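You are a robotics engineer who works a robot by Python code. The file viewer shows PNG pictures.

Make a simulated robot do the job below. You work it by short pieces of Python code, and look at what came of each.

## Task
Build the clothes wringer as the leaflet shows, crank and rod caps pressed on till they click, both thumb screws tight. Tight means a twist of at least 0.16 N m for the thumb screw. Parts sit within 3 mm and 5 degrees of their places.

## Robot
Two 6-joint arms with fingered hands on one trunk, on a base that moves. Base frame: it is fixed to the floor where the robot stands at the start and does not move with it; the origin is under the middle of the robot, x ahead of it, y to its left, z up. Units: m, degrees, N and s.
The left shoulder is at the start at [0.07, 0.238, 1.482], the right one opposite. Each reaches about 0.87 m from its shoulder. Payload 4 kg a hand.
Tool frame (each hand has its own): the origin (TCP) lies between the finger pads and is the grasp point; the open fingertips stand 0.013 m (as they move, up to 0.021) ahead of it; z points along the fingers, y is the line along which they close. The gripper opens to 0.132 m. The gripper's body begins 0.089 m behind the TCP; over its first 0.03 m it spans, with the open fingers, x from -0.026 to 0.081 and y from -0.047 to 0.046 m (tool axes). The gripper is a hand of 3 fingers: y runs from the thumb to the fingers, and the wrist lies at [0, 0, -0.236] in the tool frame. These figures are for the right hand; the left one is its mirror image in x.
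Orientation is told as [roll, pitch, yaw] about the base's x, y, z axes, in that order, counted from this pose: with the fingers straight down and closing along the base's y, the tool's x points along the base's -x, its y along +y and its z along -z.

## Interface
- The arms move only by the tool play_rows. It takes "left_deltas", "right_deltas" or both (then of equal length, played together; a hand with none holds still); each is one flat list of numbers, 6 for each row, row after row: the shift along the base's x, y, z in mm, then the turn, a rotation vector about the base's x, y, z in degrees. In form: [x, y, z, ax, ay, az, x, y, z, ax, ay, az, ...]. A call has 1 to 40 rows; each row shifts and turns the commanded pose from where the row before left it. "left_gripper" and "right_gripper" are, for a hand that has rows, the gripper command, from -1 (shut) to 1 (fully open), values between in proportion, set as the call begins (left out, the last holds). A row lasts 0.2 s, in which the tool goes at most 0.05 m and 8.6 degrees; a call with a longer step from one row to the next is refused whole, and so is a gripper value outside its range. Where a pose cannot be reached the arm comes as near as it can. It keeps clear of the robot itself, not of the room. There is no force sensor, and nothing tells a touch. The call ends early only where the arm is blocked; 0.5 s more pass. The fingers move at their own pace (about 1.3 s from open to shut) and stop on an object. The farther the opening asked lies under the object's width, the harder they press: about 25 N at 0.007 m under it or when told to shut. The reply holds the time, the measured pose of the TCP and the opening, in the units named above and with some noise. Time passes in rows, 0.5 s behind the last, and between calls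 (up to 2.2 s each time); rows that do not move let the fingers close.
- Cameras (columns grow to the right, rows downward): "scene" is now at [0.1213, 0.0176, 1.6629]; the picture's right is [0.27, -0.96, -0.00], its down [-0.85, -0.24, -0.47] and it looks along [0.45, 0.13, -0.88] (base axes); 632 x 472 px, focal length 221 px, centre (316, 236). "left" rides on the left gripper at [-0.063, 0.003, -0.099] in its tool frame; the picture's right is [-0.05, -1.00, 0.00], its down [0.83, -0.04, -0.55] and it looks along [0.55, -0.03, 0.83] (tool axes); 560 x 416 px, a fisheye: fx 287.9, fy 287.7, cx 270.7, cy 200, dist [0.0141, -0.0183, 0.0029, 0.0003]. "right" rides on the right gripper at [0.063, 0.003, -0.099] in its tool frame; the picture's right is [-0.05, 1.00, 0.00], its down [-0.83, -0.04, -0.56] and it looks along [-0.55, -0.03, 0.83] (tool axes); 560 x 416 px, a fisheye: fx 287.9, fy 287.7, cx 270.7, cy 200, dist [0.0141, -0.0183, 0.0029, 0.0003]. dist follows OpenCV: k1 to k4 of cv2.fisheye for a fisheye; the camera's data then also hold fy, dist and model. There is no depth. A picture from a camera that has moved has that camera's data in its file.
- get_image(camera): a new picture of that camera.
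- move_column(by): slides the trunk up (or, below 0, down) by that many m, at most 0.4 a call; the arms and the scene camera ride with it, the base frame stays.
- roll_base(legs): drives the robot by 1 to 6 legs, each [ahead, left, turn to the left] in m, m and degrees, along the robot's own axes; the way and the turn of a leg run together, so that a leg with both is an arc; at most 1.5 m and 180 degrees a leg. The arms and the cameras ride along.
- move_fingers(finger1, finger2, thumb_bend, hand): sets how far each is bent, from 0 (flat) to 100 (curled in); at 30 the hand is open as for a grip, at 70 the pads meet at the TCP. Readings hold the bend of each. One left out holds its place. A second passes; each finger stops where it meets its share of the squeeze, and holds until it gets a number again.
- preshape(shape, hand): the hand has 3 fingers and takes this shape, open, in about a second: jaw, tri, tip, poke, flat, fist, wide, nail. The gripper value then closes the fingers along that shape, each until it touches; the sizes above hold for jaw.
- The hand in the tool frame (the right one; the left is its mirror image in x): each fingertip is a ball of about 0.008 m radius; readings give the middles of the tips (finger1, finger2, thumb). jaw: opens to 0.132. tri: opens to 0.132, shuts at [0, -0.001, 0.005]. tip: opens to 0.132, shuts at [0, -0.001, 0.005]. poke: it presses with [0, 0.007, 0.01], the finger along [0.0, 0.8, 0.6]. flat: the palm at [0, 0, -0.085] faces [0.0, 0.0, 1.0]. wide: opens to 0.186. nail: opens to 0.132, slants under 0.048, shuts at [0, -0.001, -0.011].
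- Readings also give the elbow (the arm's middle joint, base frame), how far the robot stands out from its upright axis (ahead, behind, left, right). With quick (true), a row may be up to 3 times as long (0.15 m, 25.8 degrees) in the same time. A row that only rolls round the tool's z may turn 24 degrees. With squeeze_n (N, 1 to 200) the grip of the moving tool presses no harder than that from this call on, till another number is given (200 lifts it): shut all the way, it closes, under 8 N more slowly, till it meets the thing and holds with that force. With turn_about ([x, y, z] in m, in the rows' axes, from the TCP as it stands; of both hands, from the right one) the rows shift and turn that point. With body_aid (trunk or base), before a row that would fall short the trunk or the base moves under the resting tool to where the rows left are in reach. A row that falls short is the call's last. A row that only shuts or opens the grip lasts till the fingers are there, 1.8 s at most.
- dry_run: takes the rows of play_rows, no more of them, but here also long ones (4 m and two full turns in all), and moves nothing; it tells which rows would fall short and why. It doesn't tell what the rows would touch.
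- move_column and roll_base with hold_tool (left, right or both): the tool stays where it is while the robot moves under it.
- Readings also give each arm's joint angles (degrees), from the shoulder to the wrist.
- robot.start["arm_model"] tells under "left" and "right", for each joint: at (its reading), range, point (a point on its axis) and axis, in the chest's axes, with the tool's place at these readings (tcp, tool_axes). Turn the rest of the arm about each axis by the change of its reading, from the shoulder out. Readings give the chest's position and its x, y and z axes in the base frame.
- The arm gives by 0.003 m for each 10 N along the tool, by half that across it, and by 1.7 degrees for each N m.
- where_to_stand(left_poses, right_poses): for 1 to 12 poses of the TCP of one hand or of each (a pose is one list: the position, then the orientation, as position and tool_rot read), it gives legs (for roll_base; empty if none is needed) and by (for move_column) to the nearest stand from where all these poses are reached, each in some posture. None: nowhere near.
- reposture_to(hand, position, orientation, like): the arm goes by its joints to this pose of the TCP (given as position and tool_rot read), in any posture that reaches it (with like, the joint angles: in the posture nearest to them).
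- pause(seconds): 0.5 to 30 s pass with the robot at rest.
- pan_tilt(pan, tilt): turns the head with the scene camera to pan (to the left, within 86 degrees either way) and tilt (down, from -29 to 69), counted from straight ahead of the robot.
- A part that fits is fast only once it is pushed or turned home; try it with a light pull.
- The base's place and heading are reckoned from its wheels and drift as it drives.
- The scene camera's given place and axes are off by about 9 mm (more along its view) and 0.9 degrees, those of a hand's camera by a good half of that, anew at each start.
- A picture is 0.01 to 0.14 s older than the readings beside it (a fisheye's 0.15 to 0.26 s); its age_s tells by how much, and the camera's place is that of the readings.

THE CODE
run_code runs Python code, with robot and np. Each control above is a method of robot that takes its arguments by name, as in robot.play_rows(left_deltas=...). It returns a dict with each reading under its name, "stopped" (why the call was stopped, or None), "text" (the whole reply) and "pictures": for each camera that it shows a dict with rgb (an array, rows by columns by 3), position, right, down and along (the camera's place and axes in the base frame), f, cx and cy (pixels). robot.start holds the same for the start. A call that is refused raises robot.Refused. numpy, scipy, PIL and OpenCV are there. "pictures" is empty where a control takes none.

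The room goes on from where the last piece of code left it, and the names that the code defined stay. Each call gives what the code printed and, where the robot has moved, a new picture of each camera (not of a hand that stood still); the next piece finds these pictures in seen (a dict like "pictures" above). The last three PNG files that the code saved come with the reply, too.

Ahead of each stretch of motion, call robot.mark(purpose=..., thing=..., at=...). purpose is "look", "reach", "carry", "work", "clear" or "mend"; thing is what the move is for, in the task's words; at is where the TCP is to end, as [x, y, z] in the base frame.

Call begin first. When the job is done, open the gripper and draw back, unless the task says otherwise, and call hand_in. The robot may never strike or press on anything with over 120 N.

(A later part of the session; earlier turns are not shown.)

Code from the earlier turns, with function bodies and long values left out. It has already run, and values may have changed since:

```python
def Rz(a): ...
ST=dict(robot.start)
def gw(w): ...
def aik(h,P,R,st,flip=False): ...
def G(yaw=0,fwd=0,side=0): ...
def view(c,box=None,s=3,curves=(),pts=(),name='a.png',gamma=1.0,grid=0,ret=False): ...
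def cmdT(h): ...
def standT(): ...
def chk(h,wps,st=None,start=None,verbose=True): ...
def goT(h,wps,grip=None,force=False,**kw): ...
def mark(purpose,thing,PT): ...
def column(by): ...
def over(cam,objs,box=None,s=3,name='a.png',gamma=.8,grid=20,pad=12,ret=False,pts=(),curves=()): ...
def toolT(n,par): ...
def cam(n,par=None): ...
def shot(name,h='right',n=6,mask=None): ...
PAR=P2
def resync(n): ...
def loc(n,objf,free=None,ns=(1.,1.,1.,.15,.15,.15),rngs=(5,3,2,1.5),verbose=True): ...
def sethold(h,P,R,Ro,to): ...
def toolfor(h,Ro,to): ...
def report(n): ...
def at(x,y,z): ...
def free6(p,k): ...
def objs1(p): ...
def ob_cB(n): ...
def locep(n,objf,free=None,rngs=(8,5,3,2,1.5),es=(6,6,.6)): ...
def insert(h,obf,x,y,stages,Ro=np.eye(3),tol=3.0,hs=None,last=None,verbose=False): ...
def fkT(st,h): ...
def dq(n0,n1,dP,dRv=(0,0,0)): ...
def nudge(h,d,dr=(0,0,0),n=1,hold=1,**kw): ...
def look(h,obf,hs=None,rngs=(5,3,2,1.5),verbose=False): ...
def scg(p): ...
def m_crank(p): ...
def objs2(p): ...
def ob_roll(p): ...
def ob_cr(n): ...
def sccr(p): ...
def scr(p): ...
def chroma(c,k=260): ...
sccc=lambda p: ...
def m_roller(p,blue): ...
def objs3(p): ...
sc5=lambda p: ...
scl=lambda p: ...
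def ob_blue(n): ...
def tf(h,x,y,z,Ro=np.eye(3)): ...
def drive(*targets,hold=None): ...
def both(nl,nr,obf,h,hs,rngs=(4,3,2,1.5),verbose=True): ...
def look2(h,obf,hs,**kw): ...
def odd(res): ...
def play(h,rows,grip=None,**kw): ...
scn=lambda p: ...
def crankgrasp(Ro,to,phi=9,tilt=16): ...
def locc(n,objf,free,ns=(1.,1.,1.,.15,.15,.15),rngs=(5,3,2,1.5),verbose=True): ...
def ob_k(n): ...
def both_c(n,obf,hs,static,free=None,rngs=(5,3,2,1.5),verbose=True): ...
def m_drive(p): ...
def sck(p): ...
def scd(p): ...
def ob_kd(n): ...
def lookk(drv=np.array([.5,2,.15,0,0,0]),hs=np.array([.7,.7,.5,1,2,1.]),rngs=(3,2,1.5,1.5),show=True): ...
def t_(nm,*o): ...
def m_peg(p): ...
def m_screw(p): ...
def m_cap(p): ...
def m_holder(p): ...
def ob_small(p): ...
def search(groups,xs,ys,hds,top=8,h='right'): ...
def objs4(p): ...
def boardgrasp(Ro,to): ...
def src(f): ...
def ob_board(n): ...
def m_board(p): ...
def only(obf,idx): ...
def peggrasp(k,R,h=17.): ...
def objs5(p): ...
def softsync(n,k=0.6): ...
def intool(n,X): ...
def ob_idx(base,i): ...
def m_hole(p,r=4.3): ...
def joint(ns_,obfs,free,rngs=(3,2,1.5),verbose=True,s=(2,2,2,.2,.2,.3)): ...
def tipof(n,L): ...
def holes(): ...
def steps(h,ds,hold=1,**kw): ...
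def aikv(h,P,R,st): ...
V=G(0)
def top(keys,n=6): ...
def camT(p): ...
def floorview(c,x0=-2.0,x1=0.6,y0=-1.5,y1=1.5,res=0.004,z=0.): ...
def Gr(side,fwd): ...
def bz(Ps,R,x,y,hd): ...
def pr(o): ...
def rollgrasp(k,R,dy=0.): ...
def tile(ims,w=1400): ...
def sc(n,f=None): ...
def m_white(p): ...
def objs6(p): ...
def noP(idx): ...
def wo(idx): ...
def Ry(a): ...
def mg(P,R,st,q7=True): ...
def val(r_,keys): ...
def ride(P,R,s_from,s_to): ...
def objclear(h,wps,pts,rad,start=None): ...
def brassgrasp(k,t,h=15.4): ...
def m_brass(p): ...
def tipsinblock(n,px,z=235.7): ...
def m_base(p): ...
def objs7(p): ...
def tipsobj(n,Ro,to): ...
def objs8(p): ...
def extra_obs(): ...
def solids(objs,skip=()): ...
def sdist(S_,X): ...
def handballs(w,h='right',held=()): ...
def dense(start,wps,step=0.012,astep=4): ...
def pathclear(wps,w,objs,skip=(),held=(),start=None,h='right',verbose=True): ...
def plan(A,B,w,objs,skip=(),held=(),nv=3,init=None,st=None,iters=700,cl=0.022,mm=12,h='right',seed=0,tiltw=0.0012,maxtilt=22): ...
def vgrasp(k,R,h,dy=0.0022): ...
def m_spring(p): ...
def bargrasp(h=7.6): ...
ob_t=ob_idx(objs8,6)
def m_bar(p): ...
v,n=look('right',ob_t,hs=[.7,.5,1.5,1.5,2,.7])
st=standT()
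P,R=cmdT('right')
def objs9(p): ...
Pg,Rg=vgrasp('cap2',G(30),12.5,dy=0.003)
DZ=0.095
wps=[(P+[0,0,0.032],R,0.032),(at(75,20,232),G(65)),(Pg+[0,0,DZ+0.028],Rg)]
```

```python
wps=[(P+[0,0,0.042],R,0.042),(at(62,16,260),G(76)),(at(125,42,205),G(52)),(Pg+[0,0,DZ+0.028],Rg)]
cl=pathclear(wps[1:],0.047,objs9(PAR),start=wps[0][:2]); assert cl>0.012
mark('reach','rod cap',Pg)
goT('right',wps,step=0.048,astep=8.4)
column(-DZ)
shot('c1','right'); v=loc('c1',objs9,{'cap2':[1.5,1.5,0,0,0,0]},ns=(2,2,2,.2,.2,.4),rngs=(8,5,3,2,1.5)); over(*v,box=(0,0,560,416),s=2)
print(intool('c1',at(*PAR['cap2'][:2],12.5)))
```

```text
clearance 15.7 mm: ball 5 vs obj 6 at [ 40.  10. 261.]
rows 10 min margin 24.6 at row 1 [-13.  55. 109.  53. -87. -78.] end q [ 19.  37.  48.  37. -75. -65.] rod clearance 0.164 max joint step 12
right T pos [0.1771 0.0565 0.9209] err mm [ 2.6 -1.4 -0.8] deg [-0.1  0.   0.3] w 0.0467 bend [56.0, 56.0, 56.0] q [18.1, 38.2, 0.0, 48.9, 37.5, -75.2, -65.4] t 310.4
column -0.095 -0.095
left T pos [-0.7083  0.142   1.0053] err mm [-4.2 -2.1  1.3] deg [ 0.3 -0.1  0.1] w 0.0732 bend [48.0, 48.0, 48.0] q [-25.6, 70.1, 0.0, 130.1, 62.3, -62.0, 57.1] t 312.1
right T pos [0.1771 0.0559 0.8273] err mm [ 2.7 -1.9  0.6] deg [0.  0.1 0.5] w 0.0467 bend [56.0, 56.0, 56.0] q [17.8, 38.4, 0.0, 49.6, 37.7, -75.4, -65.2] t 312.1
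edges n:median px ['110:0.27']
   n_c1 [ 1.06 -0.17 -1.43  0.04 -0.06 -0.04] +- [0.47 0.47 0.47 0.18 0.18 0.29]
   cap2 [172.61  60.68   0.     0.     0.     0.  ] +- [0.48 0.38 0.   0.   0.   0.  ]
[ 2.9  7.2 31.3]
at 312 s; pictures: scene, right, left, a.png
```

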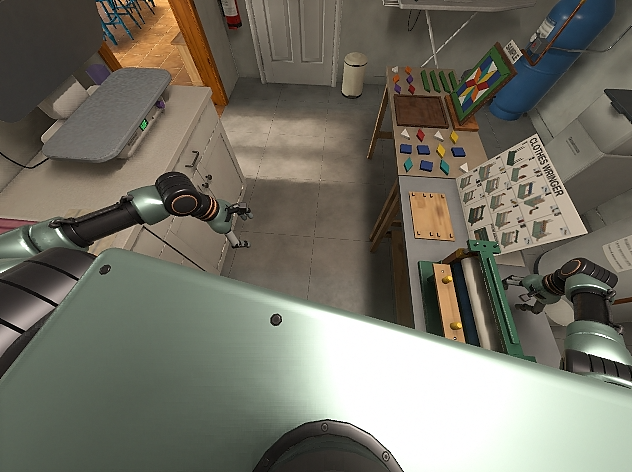

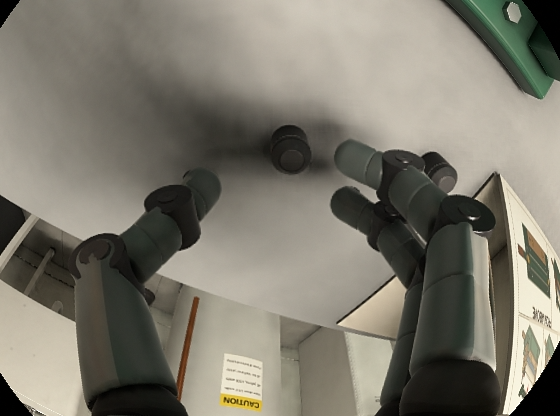

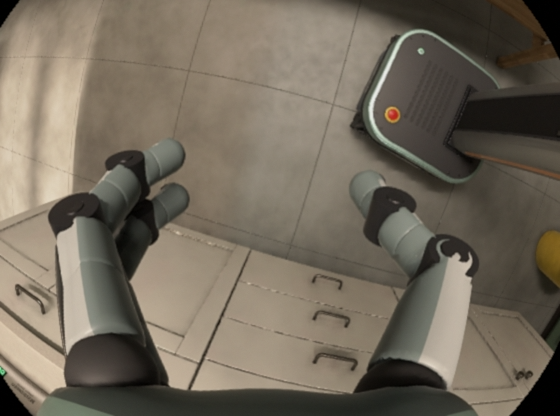

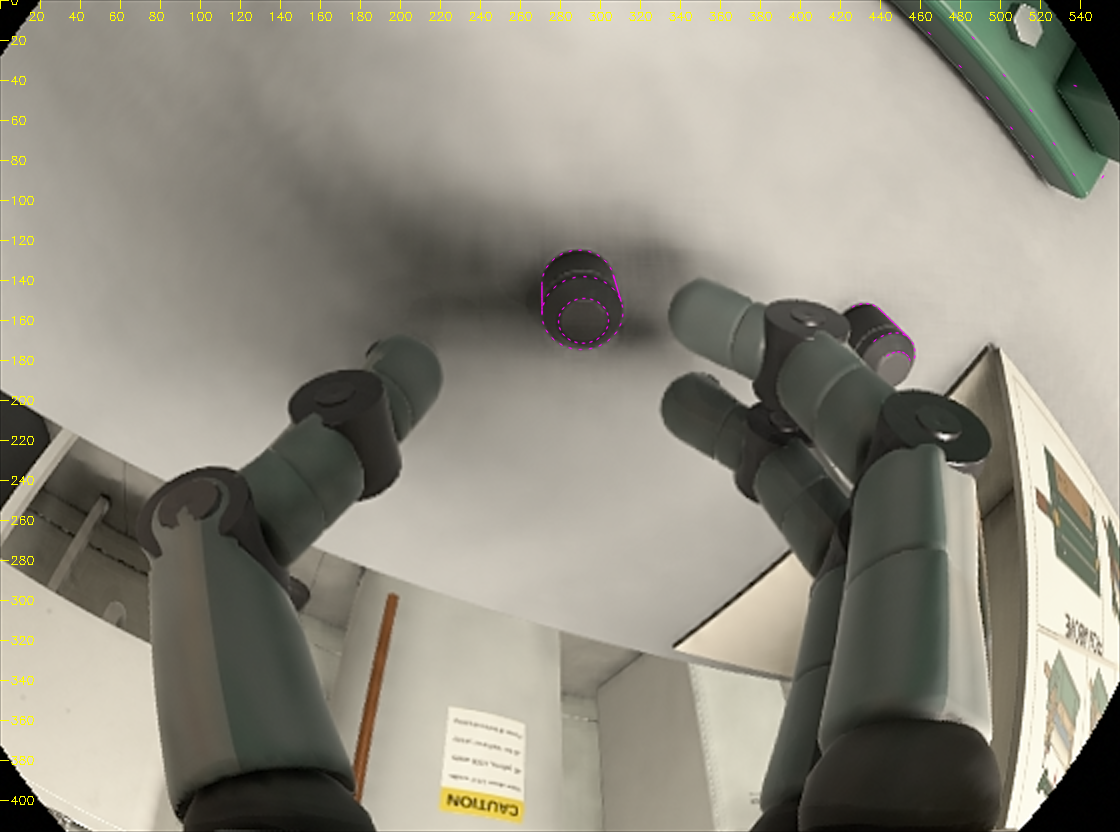

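```python
softsync('c1',0.75)
Pg,Rg=vgrasp('cap2',G(30),13.5,dy=0.0025)
goT('right',[(Pg+[0,0,0.013],Rg,0.016),(Pg,Rg,0.013)],grip=gw(0.034),hold=2)
shot('c2','right'); v=loc('c2',objs9,ns=(2,2,1.5,.2,.2,.4),rngs=(8,5,3,2,1.5))
scs=joint(['c1','c2'],[objs9,objs9],{'cap':[.2,.5,.5,.3]},s=(1.5,1.5,1.,.15,.15,.3)); over(*scs[1],box=(200,110,360,260),s=6,gamma=.55)
print(intool('c2',at(*PAR['cap2'][:2],13.5)))
```

```text
softsync [ 4.3 -1.9 -1.8] [0.06 0.02 0.48]
rows 2 min margin 16.6 at row 1 [ 23.  35.  39.  34. -70. -69.] end q [ 23.  35.  39.  34. -70. -69.] rod clearance 0.073 max joint step 5
right T pos [0.1733 0.0559 0.8002] err mm [-0.6 -2.6  0.5] deg [-0.1  0.1  0. ] w 0.035 bend [60.0, 60.0, 60.0] q [21.2, 35.7, 0.0, 41.5, 35.2, -70.9, -67.7] t 313.1
edges n:median px ['85:0.40']
   n_c2 [ 0.63 -0.07 -0.6   0.1   0.01 -0.2 ] +- [0.2  0.15 0.34 0.17 0.18 0.16]
edges n:median px ['109:0.26', '85:0.33']
   n_c1 [ 0.96 -0.22 -1.01 -0.02 -0.04 -0.08] +- [0.19 0.15 0.36 0.14 0.14 0.11]
   n_c2 [ 0.61 -0.09 -0.26  0.04  0.01 -0.14] +- [0.19 0.14 0.32 0.14 0.14 0.15]
   cap [ 9.74 18.7  22.87  5.91] +- [0.06 0.27 0.25 0.09]
[0.1 4.1 5.2]
at 313 s; pictures: scene, right, a.png
```

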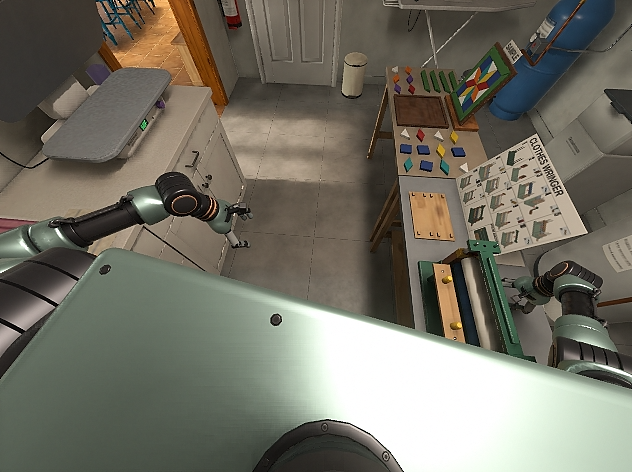

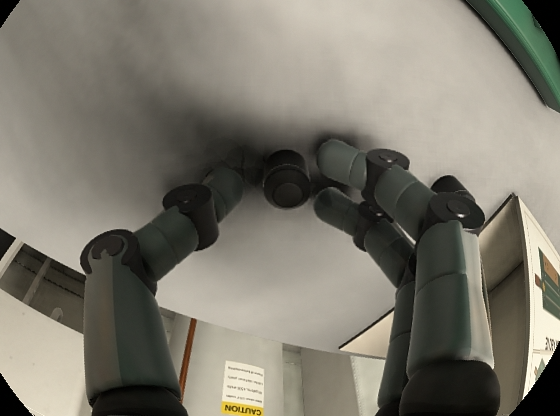

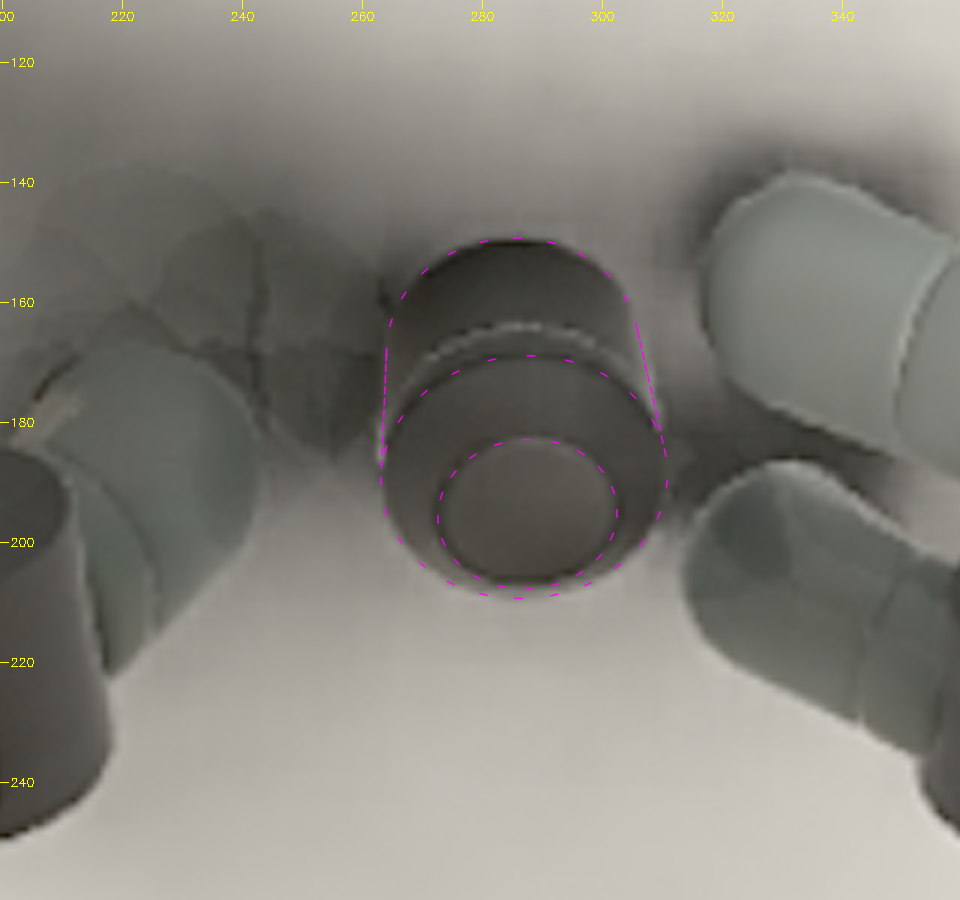

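```python
d=Rg@np.array([0.2,0.7,0.3])
steps('right',[tuple(d)],hold=2,grip=-1,squeeze_n=12); print(ST['right_fingertips'])
shot('c3','right'); v=loc('c3',objs9,{'cap2':[1,1,0,1.5,1.5,0]},ns=(1.5,1.5,1.,.2,.2,.3),rngs=(6,4,3,2,1.5)); over(*v,box=(200,110,360,260),s=6,gamma=.55)
print(intool('c3',at(*PAR['cap2'][:2],13.5)))
sethold('right',*toolT('c3',PAR),*free6(PAR,'cap2')); ob_c=ob_idx(objs9,15)
assert 0.007<ST['right_grip_width']<0.016
```

```text
right T pos [0.1733 0.0585 0.7988] err mm [-0.  -0.5 -0.6] deg [-0.1  0.   0. ] w 0.0128 bend [67.0, 68.0, 66.0] q [21.6, 35.5, 0.0, 41.0, 35.0, -70.7, -67.8] t 315.0
[[0.0129, 0.0142, 0.0047], [-0.0124, 0.0115, 0.0051], [-0.0007, -0.0134, 0.0033]]
edges n:median px ['56:0.25']
   n_c3 [-0.3   1.02  0.29  0.01  0.03  0.04] +- [0.45 0.85 0.54 0.2  0.19 0.25]
   cap2 [172.43  60.22   0.     0.14  -1.     0.  ] +- [0.63 0.84 0.   0.74 0.73 0.  ]
[0.7 1.8 4.8]
at 315 s; pictures: scene, right, a.png
```

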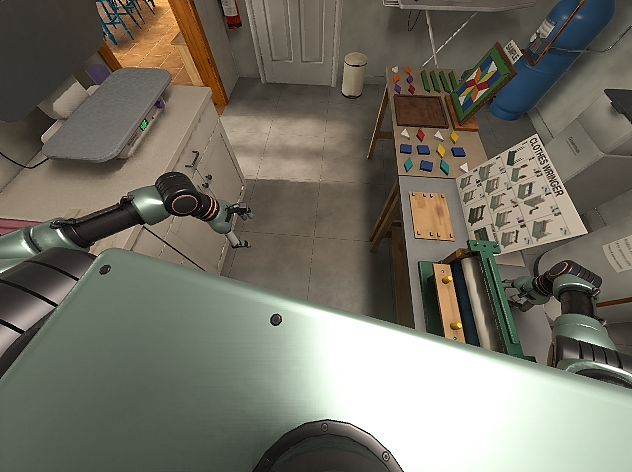

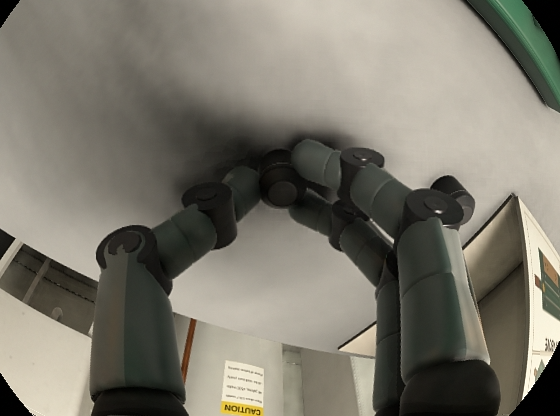

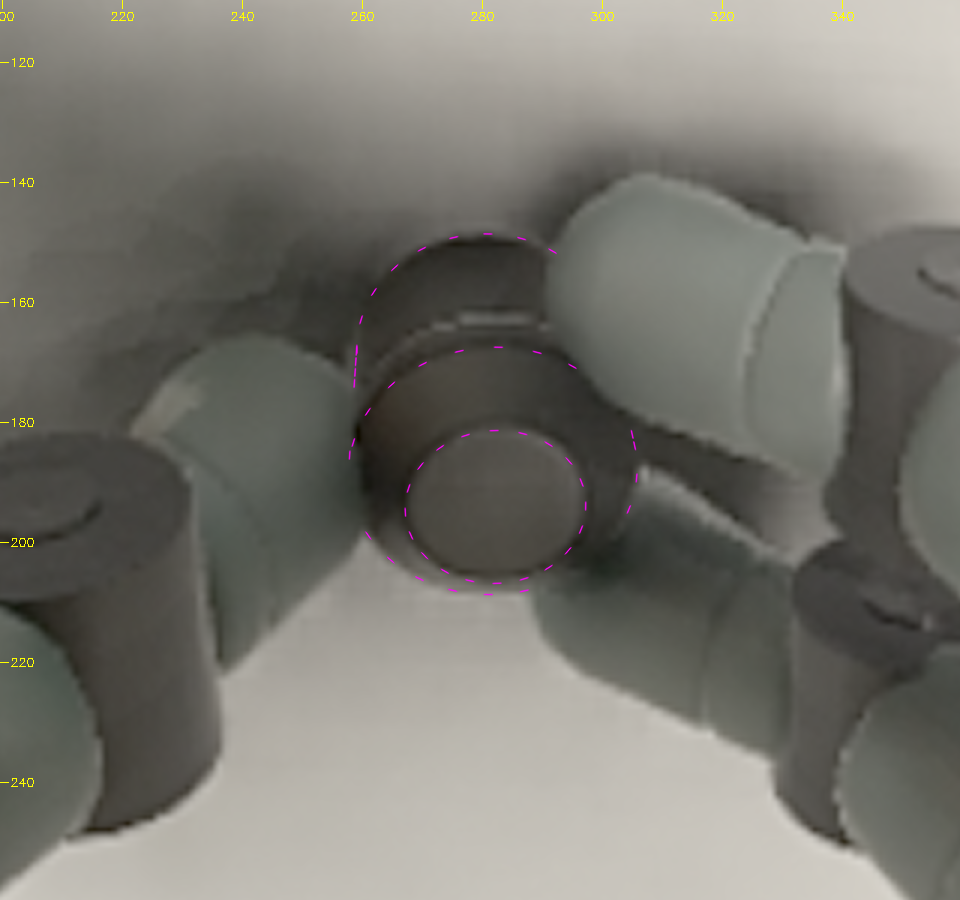

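```python
RX,RY=27.85,149.67
Hc=[(0,0,9,10),(0,0,15,10)]
mark('carry','rod cap',tf('right',RX,RY,222,Rz(-10))[0])
P,R=cmdT('right'); goT('right',[(P+[0,0,0.025],R,0.0125)])
column(DZ)
A=cmdT('right'); B=tf('right',RX,RY,254,Rz(-10))
wps=plan(A,B,0.013,objs9(PAR),skip=[15],held=Hc,nv=2,init=[(135,90,230),(70,135,280)],iters=400,mm=8)+[tf('right',RX,RY,244,Rz(-10))+(0.01,)]
goT('right',wps,step=0.046,hold=3)
v,n=look('right',ob_c,hs=[.5,.5,.5,1,1,0],rngs=(8,5,3,2,1.5),verbose=True); over(*v,box=(0,0,560,416),s=2)
```

```text
rows 2 min margin 21.5 at row 0 [ 21.  36.  43.  35. -72. -67.] end q [ 19.  37.  48.  36. -75. -65.] rod clearance 0.073 max joint step 4
right T pos [0.1732 0.061  0.8244] err mm [-0.1  1.9 -0. ] deg [-0.   0.1 -0.1] w 0.0129 bend [67.0, 68.0, 66.0] q [18.3, 37.6, 0.0, 49.0, 36.8, -75.2, -64.5] t 315.8
column 0.095 0.095
left T pos [-0.7082  0.1419  1.1008] err mm [-4.2 -2.2  1.8] deg [ 0.3 -0.2  0.1] w 0.0732 bend [48.0, 48.0, 48.0] q [-25.4, 69.5, 0.0, 129.9, 62.2, -62.4, 56.7] t 317.5
right T pos [0.1726 0.059  0.9182] err mm [-0.7  0.  -1.2] deg [-0.   0.2 -0.1] w 0.0129 bend [67.0, 68.0, 66.0] q [18.3, 37.6, 0.0, 49.0, 36.9, -75.1, -64.5] t 317.5
cost 0.35 length 0.221 turn 10 clear 0.0173 margin 11.7
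[[118. 102. 213.  -0.   1.  -3.]
 [ 67. 131. 260.  -0.   1.  -0.]]
rows 8 min margin 10.4 at row 6 [  21.   28.   83.   28. -105.  -33.] end q [  20.   27.   81.   27. -103.  -34.] rod clearance 0.158 max joint step 7
right T pos [0.0293 0.1482 1.043 ] err mm [-0.1 -0.  -0.5] deg [ 0.1 -0.2 -0.3] w 0.0128 bend [67.0, 68.0, 66.0] q [19.4, 28.0, 0.0, 83.2, 28.0, -103.4, -32.9] t 319.7
edges n:median px ['387:0.28']
   n_i80 [ 1.33 -1.95  0.67 -0.1   0.19  0.08] +- [0.07 0.09 0.24 0.04 0.06 0.03]
   hd_right [ 0.32 -0.11  0.27  0.62  0.17  0.  ] +- [0.26 0.16 0.39 0.53 0.62 0.  ]
held at mm [ 29.76 146.92 244.04] rot [  0.54   0.11 -10.23]
    i80 slip [ 0.3 -0.1  0.3  0.6  0.2  0. ] tool-cmd [ 1.6 -2.6 -0.2]
at 320 s; pictures: scene, right, left, a.png
```

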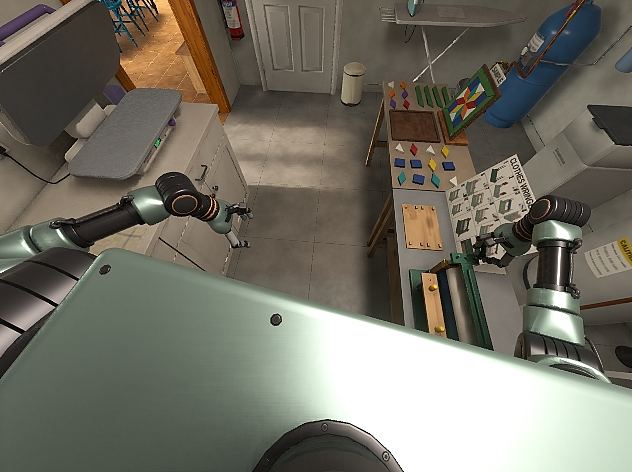

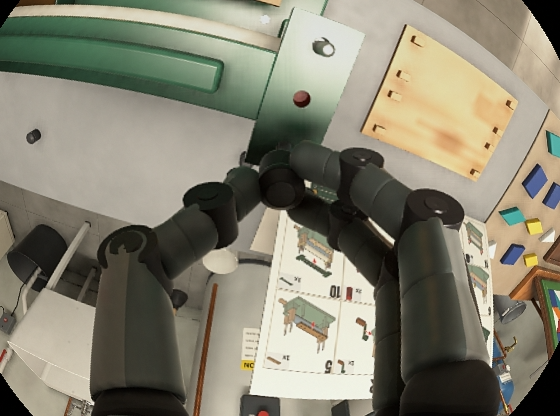

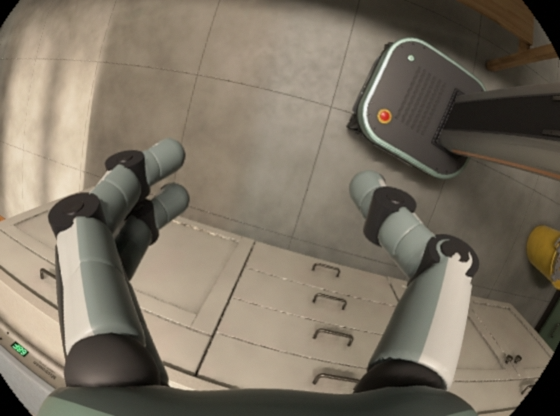

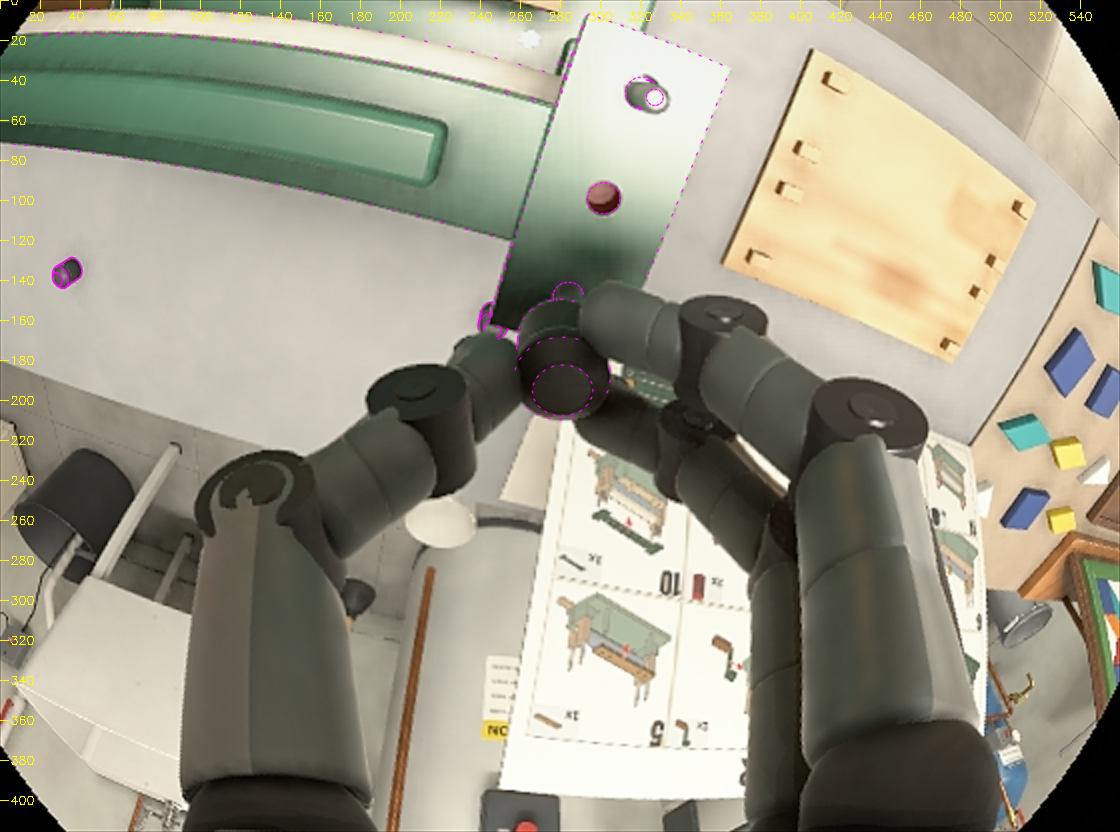

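```python
import inspect
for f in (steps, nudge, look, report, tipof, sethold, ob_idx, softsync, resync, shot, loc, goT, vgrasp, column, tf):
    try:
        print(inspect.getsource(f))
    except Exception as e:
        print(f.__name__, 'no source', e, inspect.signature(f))
print(cmdT('right'))
print({k:np.round(v,2) for k,v in PAR.items()})
```

```text
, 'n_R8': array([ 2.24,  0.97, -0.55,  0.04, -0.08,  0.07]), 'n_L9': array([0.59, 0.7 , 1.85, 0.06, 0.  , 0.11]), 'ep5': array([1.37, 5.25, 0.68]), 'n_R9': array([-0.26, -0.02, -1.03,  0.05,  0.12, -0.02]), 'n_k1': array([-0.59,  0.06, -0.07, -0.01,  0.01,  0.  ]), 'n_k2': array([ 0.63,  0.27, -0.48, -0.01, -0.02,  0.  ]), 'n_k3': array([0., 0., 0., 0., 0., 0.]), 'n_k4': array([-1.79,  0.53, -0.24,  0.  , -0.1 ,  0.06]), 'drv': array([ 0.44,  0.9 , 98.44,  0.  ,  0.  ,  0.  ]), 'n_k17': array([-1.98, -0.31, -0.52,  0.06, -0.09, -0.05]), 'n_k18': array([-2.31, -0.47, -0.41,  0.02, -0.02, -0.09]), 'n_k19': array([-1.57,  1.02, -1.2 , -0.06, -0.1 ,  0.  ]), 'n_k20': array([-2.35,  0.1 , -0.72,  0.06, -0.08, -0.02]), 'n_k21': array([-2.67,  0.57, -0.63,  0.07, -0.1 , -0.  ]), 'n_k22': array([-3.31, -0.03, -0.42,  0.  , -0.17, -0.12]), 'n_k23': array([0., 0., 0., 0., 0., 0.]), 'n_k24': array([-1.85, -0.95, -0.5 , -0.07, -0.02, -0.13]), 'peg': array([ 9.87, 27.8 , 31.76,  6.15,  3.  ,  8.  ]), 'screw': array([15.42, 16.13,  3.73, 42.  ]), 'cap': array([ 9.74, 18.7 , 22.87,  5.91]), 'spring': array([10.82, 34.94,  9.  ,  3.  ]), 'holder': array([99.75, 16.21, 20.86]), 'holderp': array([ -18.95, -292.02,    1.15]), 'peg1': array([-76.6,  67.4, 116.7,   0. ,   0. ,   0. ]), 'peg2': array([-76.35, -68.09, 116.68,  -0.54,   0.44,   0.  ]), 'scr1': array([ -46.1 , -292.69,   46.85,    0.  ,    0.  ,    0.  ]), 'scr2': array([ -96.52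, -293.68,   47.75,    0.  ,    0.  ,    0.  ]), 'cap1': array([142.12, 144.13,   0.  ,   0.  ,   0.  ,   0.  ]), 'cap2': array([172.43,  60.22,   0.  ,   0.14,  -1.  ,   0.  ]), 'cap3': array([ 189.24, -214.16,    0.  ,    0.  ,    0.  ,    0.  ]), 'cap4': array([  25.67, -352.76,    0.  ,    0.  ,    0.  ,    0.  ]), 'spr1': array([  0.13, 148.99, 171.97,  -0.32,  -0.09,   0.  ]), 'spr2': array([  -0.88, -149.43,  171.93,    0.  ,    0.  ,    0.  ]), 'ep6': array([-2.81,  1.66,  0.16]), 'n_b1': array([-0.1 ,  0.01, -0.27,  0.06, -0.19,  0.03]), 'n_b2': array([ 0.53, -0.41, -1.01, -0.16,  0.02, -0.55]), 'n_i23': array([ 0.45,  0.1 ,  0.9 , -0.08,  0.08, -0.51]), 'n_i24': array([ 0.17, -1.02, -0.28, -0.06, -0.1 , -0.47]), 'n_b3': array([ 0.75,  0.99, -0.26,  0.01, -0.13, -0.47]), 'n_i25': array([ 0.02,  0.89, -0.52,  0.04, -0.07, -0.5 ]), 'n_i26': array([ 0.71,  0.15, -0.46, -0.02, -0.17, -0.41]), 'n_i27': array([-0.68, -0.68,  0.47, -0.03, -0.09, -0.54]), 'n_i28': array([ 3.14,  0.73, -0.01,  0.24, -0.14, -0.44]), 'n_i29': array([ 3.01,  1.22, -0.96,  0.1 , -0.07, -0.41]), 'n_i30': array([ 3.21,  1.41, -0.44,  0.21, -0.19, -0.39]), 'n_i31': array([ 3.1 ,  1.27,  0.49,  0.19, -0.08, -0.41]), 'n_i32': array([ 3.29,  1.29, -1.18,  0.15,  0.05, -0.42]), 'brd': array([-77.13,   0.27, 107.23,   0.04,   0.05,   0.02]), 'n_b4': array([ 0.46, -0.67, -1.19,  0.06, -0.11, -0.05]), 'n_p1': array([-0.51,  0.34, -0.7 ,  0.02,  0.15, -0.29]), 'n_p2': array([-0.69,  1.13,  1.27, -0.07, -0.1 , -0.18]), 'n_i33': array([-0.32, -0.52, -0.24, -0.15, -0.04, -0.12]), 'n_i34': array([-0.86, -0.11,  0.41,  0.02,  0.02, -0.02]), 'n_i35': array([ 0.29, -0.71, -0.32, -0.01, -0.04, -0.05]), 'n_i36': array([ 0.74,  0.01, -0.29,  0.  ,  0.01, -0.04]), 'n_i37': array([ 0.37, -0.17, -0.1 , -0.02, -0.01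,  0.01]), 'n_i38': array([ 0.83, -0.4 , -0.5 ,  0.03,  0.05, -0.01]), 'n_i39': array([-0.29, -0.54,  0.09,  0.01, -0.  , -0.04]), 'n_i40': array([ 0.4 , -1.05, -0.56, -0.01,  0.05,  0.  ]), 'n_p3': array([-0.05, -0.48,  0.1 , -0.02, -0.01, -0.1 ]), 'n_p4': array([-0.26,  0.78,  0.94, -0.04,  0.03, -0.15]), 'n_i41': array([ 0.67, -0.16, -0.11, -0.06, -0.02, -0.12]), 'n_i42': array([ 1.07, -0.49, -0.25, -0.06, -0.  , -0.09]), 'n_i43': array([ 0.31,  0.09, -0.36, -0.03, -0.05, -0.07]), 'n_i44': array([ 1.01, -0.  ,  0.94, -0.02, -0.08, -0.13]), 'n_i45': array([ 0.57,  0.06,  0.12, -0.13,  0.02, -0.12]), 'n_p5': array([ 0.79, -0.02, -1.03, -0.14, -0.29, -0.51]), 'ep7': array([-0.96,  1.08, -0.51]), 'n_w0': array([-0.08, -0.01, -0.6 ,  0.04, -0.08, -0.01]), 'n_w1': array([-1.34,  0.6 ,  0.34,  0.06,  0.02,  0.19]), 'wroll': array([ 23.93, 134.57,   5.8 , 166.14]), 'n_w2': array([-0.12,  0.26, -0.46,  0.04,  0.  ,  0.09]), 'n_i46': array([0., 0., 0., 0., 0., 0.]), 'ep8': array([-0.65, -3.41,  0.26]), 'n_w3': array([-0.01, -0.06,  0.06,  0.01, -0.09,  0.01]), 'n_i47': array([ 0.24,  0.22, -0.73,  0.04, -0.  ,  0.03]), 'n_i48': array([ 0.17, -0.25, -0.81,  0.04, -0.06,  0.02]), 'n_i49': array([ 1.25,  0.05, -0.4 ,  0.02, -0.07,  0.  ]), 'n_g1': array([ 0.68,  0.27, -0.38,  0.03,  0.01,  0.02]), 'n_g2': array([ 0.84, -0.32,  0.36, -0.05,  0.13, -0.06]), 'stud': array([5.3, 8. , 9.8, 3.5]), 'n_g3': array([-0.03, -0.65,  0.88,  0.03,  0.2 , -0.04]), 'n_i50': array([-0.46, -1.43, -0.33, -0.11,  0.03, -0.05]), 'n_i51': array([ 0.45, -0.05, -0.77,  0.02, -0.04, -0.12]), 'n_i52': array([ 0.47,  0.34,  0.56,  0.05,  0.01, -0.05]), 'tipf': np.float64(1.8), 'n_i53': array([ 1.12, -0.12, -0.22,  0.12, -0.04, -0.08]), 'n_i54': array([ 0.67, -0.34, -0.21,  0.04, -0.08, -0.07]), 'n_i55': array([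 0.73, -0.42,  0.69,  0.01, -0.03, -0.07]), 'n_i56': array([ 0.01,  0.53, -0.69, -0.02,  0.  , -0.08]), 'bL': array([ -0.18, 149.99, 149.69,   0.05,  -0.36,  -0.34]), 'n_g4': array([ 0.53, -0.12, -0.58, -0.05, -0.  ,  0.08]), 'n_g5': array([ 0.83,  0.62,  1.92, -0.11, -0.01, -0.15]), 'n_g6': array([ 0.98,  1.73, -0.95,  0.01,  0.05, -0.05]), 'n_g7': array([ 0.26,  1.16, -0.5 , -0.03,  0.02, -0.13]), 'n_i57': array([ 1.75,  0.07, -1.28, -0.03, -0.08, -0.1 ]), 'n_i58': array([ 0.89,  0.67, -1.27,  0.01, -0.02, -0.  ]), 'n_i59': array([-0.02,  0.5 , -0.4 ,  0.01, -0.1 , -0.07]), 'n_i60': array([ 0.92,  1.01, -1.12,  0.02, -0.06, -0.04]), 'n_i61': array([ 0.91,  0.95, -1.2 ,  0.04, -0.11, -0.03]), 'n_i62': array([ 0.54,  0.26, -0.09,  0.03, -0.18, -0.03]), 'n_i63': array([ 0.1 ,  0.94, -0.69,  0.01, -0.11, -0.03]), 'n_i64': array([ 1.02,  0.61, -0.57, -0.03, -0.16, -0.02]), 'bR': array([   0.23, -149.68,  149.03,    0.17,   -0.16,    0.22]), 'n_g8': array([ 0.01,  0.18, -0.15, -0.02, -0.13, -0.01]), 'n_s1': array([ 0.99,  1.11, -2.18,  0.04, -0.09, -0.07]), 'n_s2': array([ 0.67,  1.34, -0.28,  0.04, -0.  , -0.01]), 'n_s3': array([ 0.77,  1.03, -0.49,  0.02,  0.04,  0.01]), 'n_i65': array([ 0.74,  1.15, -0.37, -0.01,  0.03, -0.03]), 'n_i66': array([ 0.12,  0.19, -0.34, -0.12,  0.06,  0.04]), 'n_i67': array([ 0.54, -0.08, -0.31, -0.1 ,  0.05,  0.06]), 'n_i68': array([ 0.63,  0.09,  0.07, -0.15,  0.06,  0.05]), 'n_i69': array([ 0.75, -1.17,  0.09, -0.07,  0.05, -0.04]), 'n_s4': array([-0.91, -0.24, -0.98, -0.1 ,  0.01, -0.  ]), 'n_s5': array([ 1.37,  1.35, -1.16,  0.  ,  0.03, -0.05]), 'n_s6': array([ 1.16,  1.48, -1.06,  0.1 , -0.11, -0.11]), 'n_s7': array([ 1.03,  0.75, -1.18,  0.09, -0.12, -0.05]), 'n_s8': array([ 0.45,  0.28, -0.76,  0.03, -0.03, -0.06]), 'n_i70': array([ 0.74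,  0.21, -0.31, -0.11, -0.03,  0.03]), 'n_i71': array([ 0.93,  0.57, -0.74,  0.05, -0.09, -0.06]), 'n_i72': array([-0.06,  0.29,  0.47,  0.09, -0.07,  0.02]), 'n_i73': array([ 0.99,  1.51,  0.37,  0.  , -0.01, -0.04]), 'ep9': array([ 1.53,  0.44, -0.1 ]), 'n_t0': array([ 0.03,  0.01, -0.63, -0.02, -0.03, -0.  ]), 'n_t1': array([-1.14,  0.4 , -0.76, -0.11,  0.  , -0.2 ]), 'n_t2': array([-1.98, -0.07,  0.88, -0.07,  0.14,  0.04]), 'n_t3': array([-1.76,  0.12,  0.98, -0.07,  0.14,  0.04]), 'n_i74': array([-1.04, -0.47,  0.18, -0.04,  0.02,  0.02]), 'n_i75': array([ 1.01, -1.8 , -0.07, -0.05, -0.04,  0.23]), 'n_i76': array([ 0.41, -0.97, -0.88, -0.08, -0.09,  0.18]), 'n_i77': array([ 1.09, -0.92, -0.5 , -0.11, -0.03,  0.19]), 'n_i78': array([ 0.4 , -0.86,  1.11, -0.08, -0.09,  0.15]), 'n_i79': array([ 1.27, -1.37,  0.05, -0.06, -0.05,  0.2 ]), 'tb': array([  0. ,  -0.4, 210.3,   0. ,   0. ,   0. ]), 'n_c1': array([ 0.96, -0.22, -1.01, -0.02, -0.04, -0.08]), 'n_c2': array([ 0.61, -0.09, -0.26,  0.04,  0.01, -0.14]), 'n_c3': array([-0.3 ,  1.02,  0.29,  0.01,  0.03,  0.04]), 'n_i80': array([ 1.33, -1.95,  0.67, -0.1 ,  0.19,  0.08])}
at 320 s; pictures: none, as the robot has not moved
```

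```python
import inspect
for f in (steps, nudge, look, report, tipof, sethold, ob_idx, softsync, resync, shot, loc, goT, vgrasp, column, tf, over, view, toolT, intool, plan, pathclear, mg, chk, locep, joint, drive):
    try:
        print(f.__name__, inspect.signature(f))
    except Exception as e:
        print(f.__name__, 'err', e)
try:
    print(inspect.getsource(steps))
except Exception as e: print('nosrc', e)
print(cmdT('right'))
```

```text
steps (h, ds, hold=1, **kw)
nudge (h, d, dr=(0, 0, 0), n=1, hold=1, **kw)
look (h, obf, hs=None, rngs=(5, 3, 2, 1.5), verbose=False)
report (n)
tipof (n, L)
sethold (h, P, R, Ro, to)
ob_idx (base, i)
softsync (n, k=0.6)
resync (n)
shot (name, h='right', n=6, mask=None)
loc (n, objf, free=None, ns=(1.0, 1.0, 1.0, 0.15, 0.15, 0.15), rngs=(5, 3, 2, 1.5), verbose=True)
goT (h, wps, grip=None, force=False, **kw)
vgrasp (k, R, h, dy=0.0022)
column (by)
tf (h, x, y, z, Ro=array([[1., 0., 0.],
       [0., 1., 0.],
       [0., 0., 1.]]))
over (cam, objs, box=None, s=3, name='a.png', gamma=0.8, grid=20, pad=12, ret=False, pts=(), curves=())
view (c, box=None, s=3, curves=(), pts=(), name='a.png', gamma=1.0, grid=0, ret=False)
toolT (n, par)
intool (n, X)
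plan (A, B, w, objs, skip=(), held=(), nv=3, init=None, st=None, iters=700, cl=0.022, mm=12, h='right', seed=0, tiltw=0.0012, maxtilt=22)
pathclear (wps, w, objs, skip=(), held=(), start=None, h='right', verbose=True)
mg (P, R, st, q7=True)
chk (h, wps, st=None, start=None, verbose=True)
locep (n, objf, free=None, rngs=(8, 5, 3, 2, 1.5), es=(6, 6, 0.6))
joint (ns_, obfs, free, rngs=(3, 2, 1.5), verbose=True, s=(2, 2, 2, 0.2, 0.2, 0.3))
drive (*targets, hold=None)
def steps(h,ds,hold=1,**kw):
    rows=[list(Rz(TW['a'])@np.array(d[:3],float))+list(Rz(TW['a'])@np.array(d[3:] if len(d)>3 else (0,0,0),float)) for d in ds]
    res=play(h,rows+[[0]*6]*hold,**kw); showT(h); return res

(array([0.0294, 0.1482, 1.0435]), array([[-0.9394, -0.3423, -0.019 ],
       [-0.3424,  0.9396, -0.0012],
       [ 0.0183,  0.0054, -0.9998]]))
at 320 s; pictures: none, as the robot has not moved
```

```python
v,n=look('right',ob_c)
over(*v,box=(130,100,430,360),s=3,name='a.png')
view(cam(n,PAR),box=(130,100,430,360),s=3,name='b.png')
```

```text
held at mm [ 29.18 146.81 245.05] rot [  1.11   0.22 -10.22]
    i81 slip [-0.5 -0.2  1.   0.6  0.1 -0. ] tool-cmd [ 1.6 -2.6 -0.2]
at 320 s; pictures: a.png, b.png
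```

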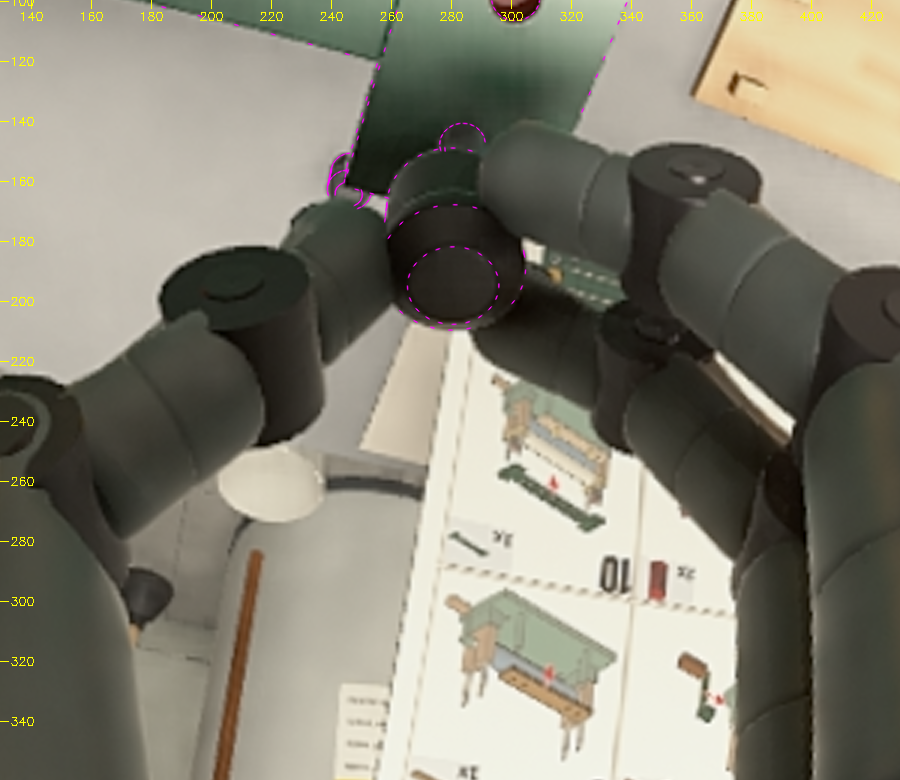

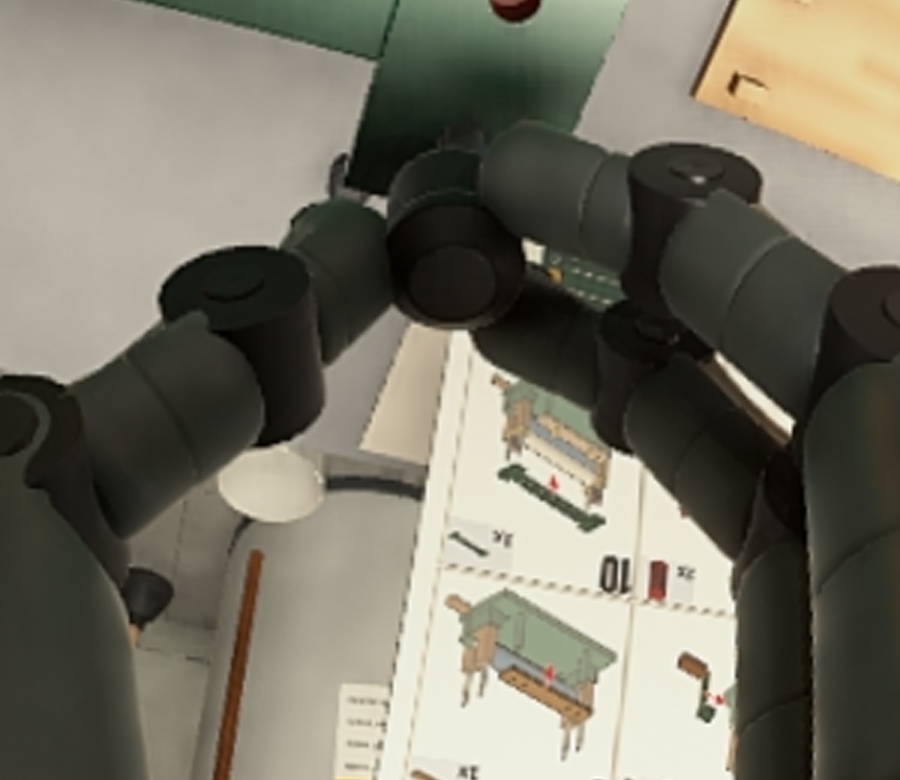

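```python
mark('carry','rod cap',at(RX,RY,235))
steps('right',[(-1.0,1.7,-4.5)],hold=2)
v,n=look('right',ob_c); v,n=look('right',ob_c)
over(*v,box=(200,80,380,230),s=5,name='a.png',gamma=0.6)
```

```text
right T pos [0.0286 0.1487 1.0383] err mm [ 0.2 -1.2 -0.7] deg [ 0.2 -0.2 -0.3] w 0.0129 bend [67.0, 68.0, 66.0] q [19.5, 27.6, 0.0, 82.4, 27.5, -102.9, -33.2] t 320.3
held at mm [ 28.89 148.6  241.36] rot [  1.65  -0.01 -10.22]
    i82 slip [ 0.2 -0.   0.1  0.5 -0.2 -0. ] tool-cmd [ 2.1 -2.4  0.5]
held at mm [ 28.94 148.63 241.38] rot [  1.83  -0.15 -10.22]
    i83 slip [ 0.   0.   0.   0.2 -0.1 -0. ] tool-cmd [ 2.1 -2.4  0.5]
at 320 s; pictures: scene, right, a.png
```

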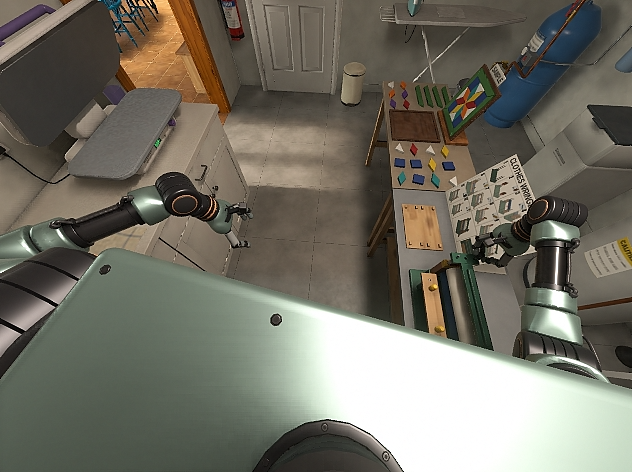

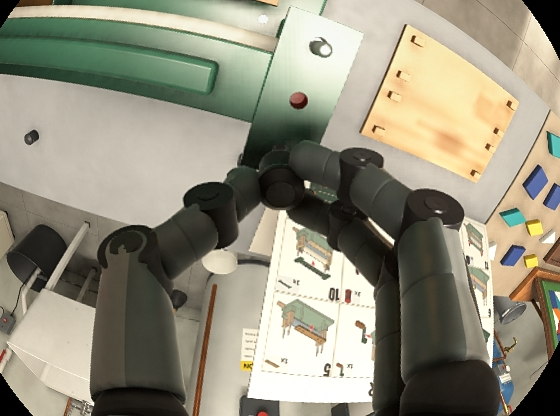

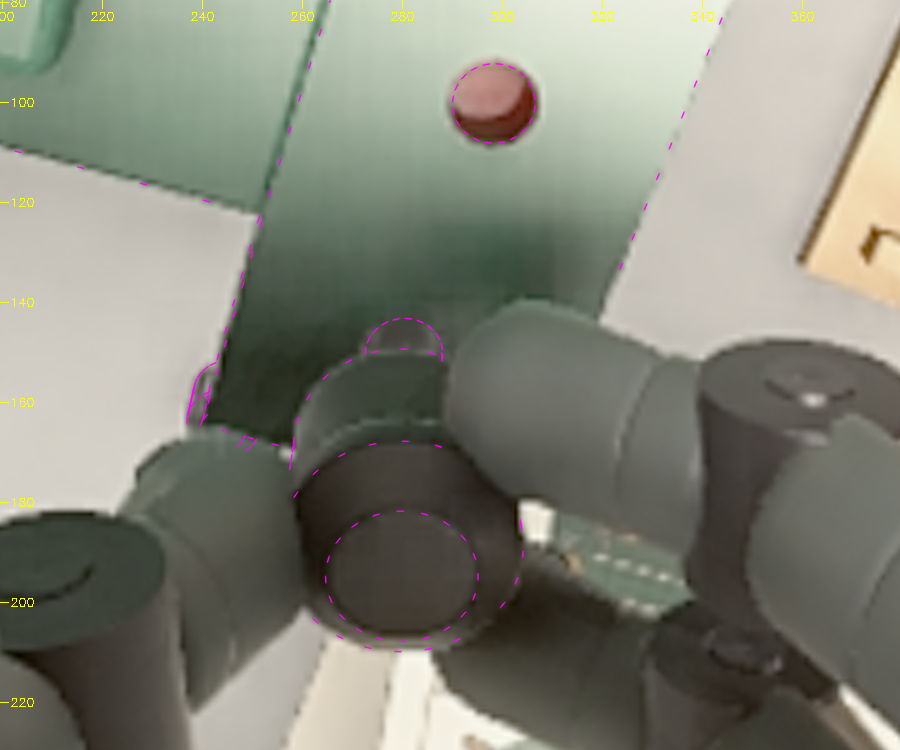

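```python
steps('right',[(-0.9,0.9,-2.5),(0,0,-2.5)],hold=2)
v,n=look('right',ob_c); v,n=look('right',ob_c)
over(*v,box=(200,80,380,230),s=5,name='a.png',gamma=0.6)
```

```text
right T pos [0.0275 0.1491 1.0342] err mm [-0.  -1.7  0.2] deg [ 0.2 -0.2 -0.3] w 0.013 bend [68.0, 68.0, 66.0] q [19.6, 26.9, 0.0, 81.6, 26.8, -102.1, -33.5] t 321.2
held at mm [ 26.99 150.01 236.29] rot [  1.59  -0.58 -10.27]
    i84 slip [-0.1 -0.4  0.7 -0.2 -0.4 -0. ] tool-cmd [ 1.2 -1.5 -0.2]
held at mm [ 26.93 150.   236.46] rot [  1.72  -0.69 -10.28]
    i85 slip [-0.1 -0.   0.2  0.1 -0.1 -0. ] tool-cmd [ 1.2 -1.5 -0.2]
at 321 s; pictures: scene, right, a.png
```

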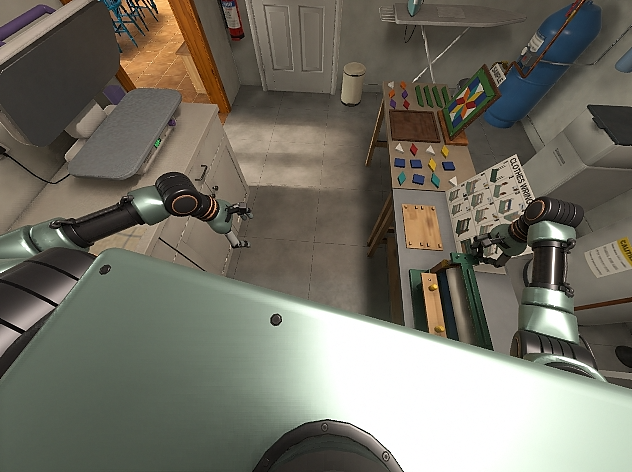

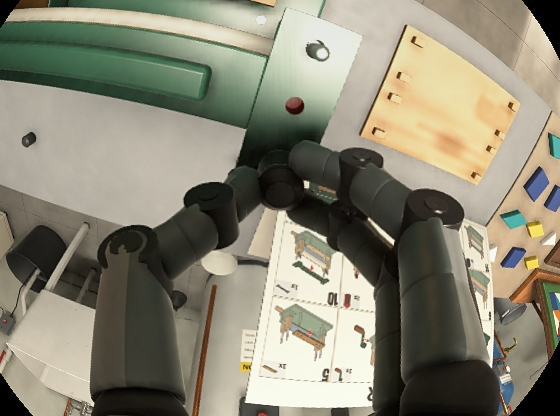

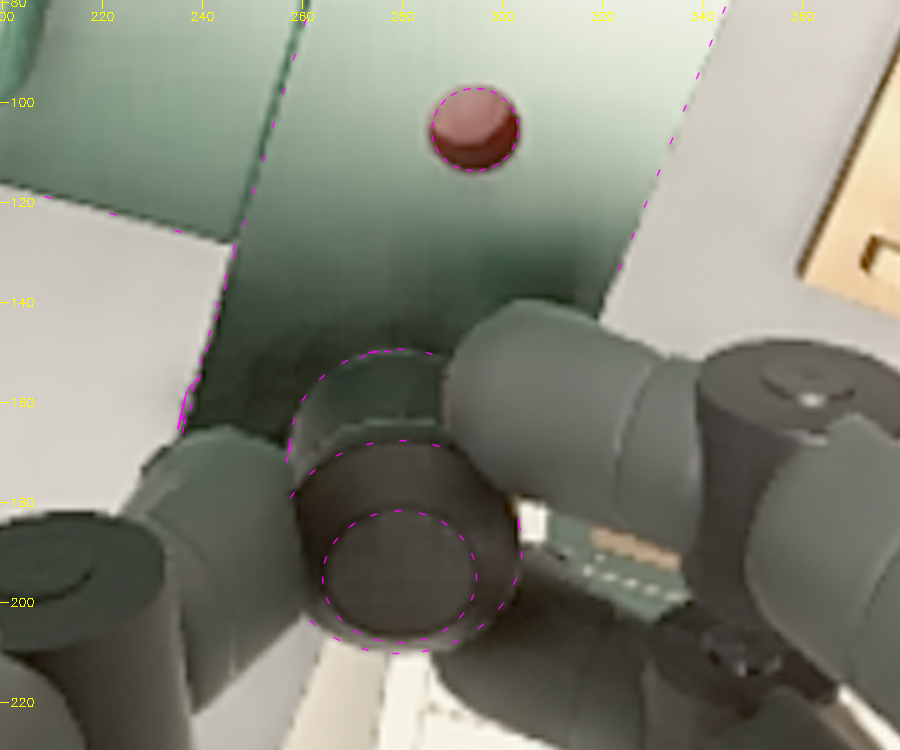

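```python
steps('right',[(0.3,0,-3),(0,0,-3)],hold=2)
v,n=look('right',ob_c); v,n=look('right',ob_c)
over(*v,box=(200,80,380,230),s=5,name='a.png',gamma=0.6)
```

```text
right T pos [0.0282 0.1511 1.0265] err mm [ 0.4  0.3 -1.5] deg [ 0.2 -0.2 -0.3] w 0.013 bend [68.0, 68.0, 66.0] q [19.6, 26.6, 0.0, 80.3, 26.4, -101.0, -34.0] t 322.1
held at mm [ 28.75 150.15 229.38] rot [  1.34  -0.67 -10.24]
    i86 slip [ 0.5  0.1 -0.4 -0.4 -0.  -0. ] tool-cmd [ 2.2 -1.4 -0.9]
held at mm [ 28.92 150.17 229.12] rot [  1.28  -0.69 -10.24]
    i87 slip [ 0.2  0.1 -0.3 -0.1 -0.  -0. ] tool-cmd [ 2.2 -1.4 -0.9]
at 322 s; pictures: scene, right, a.png
```

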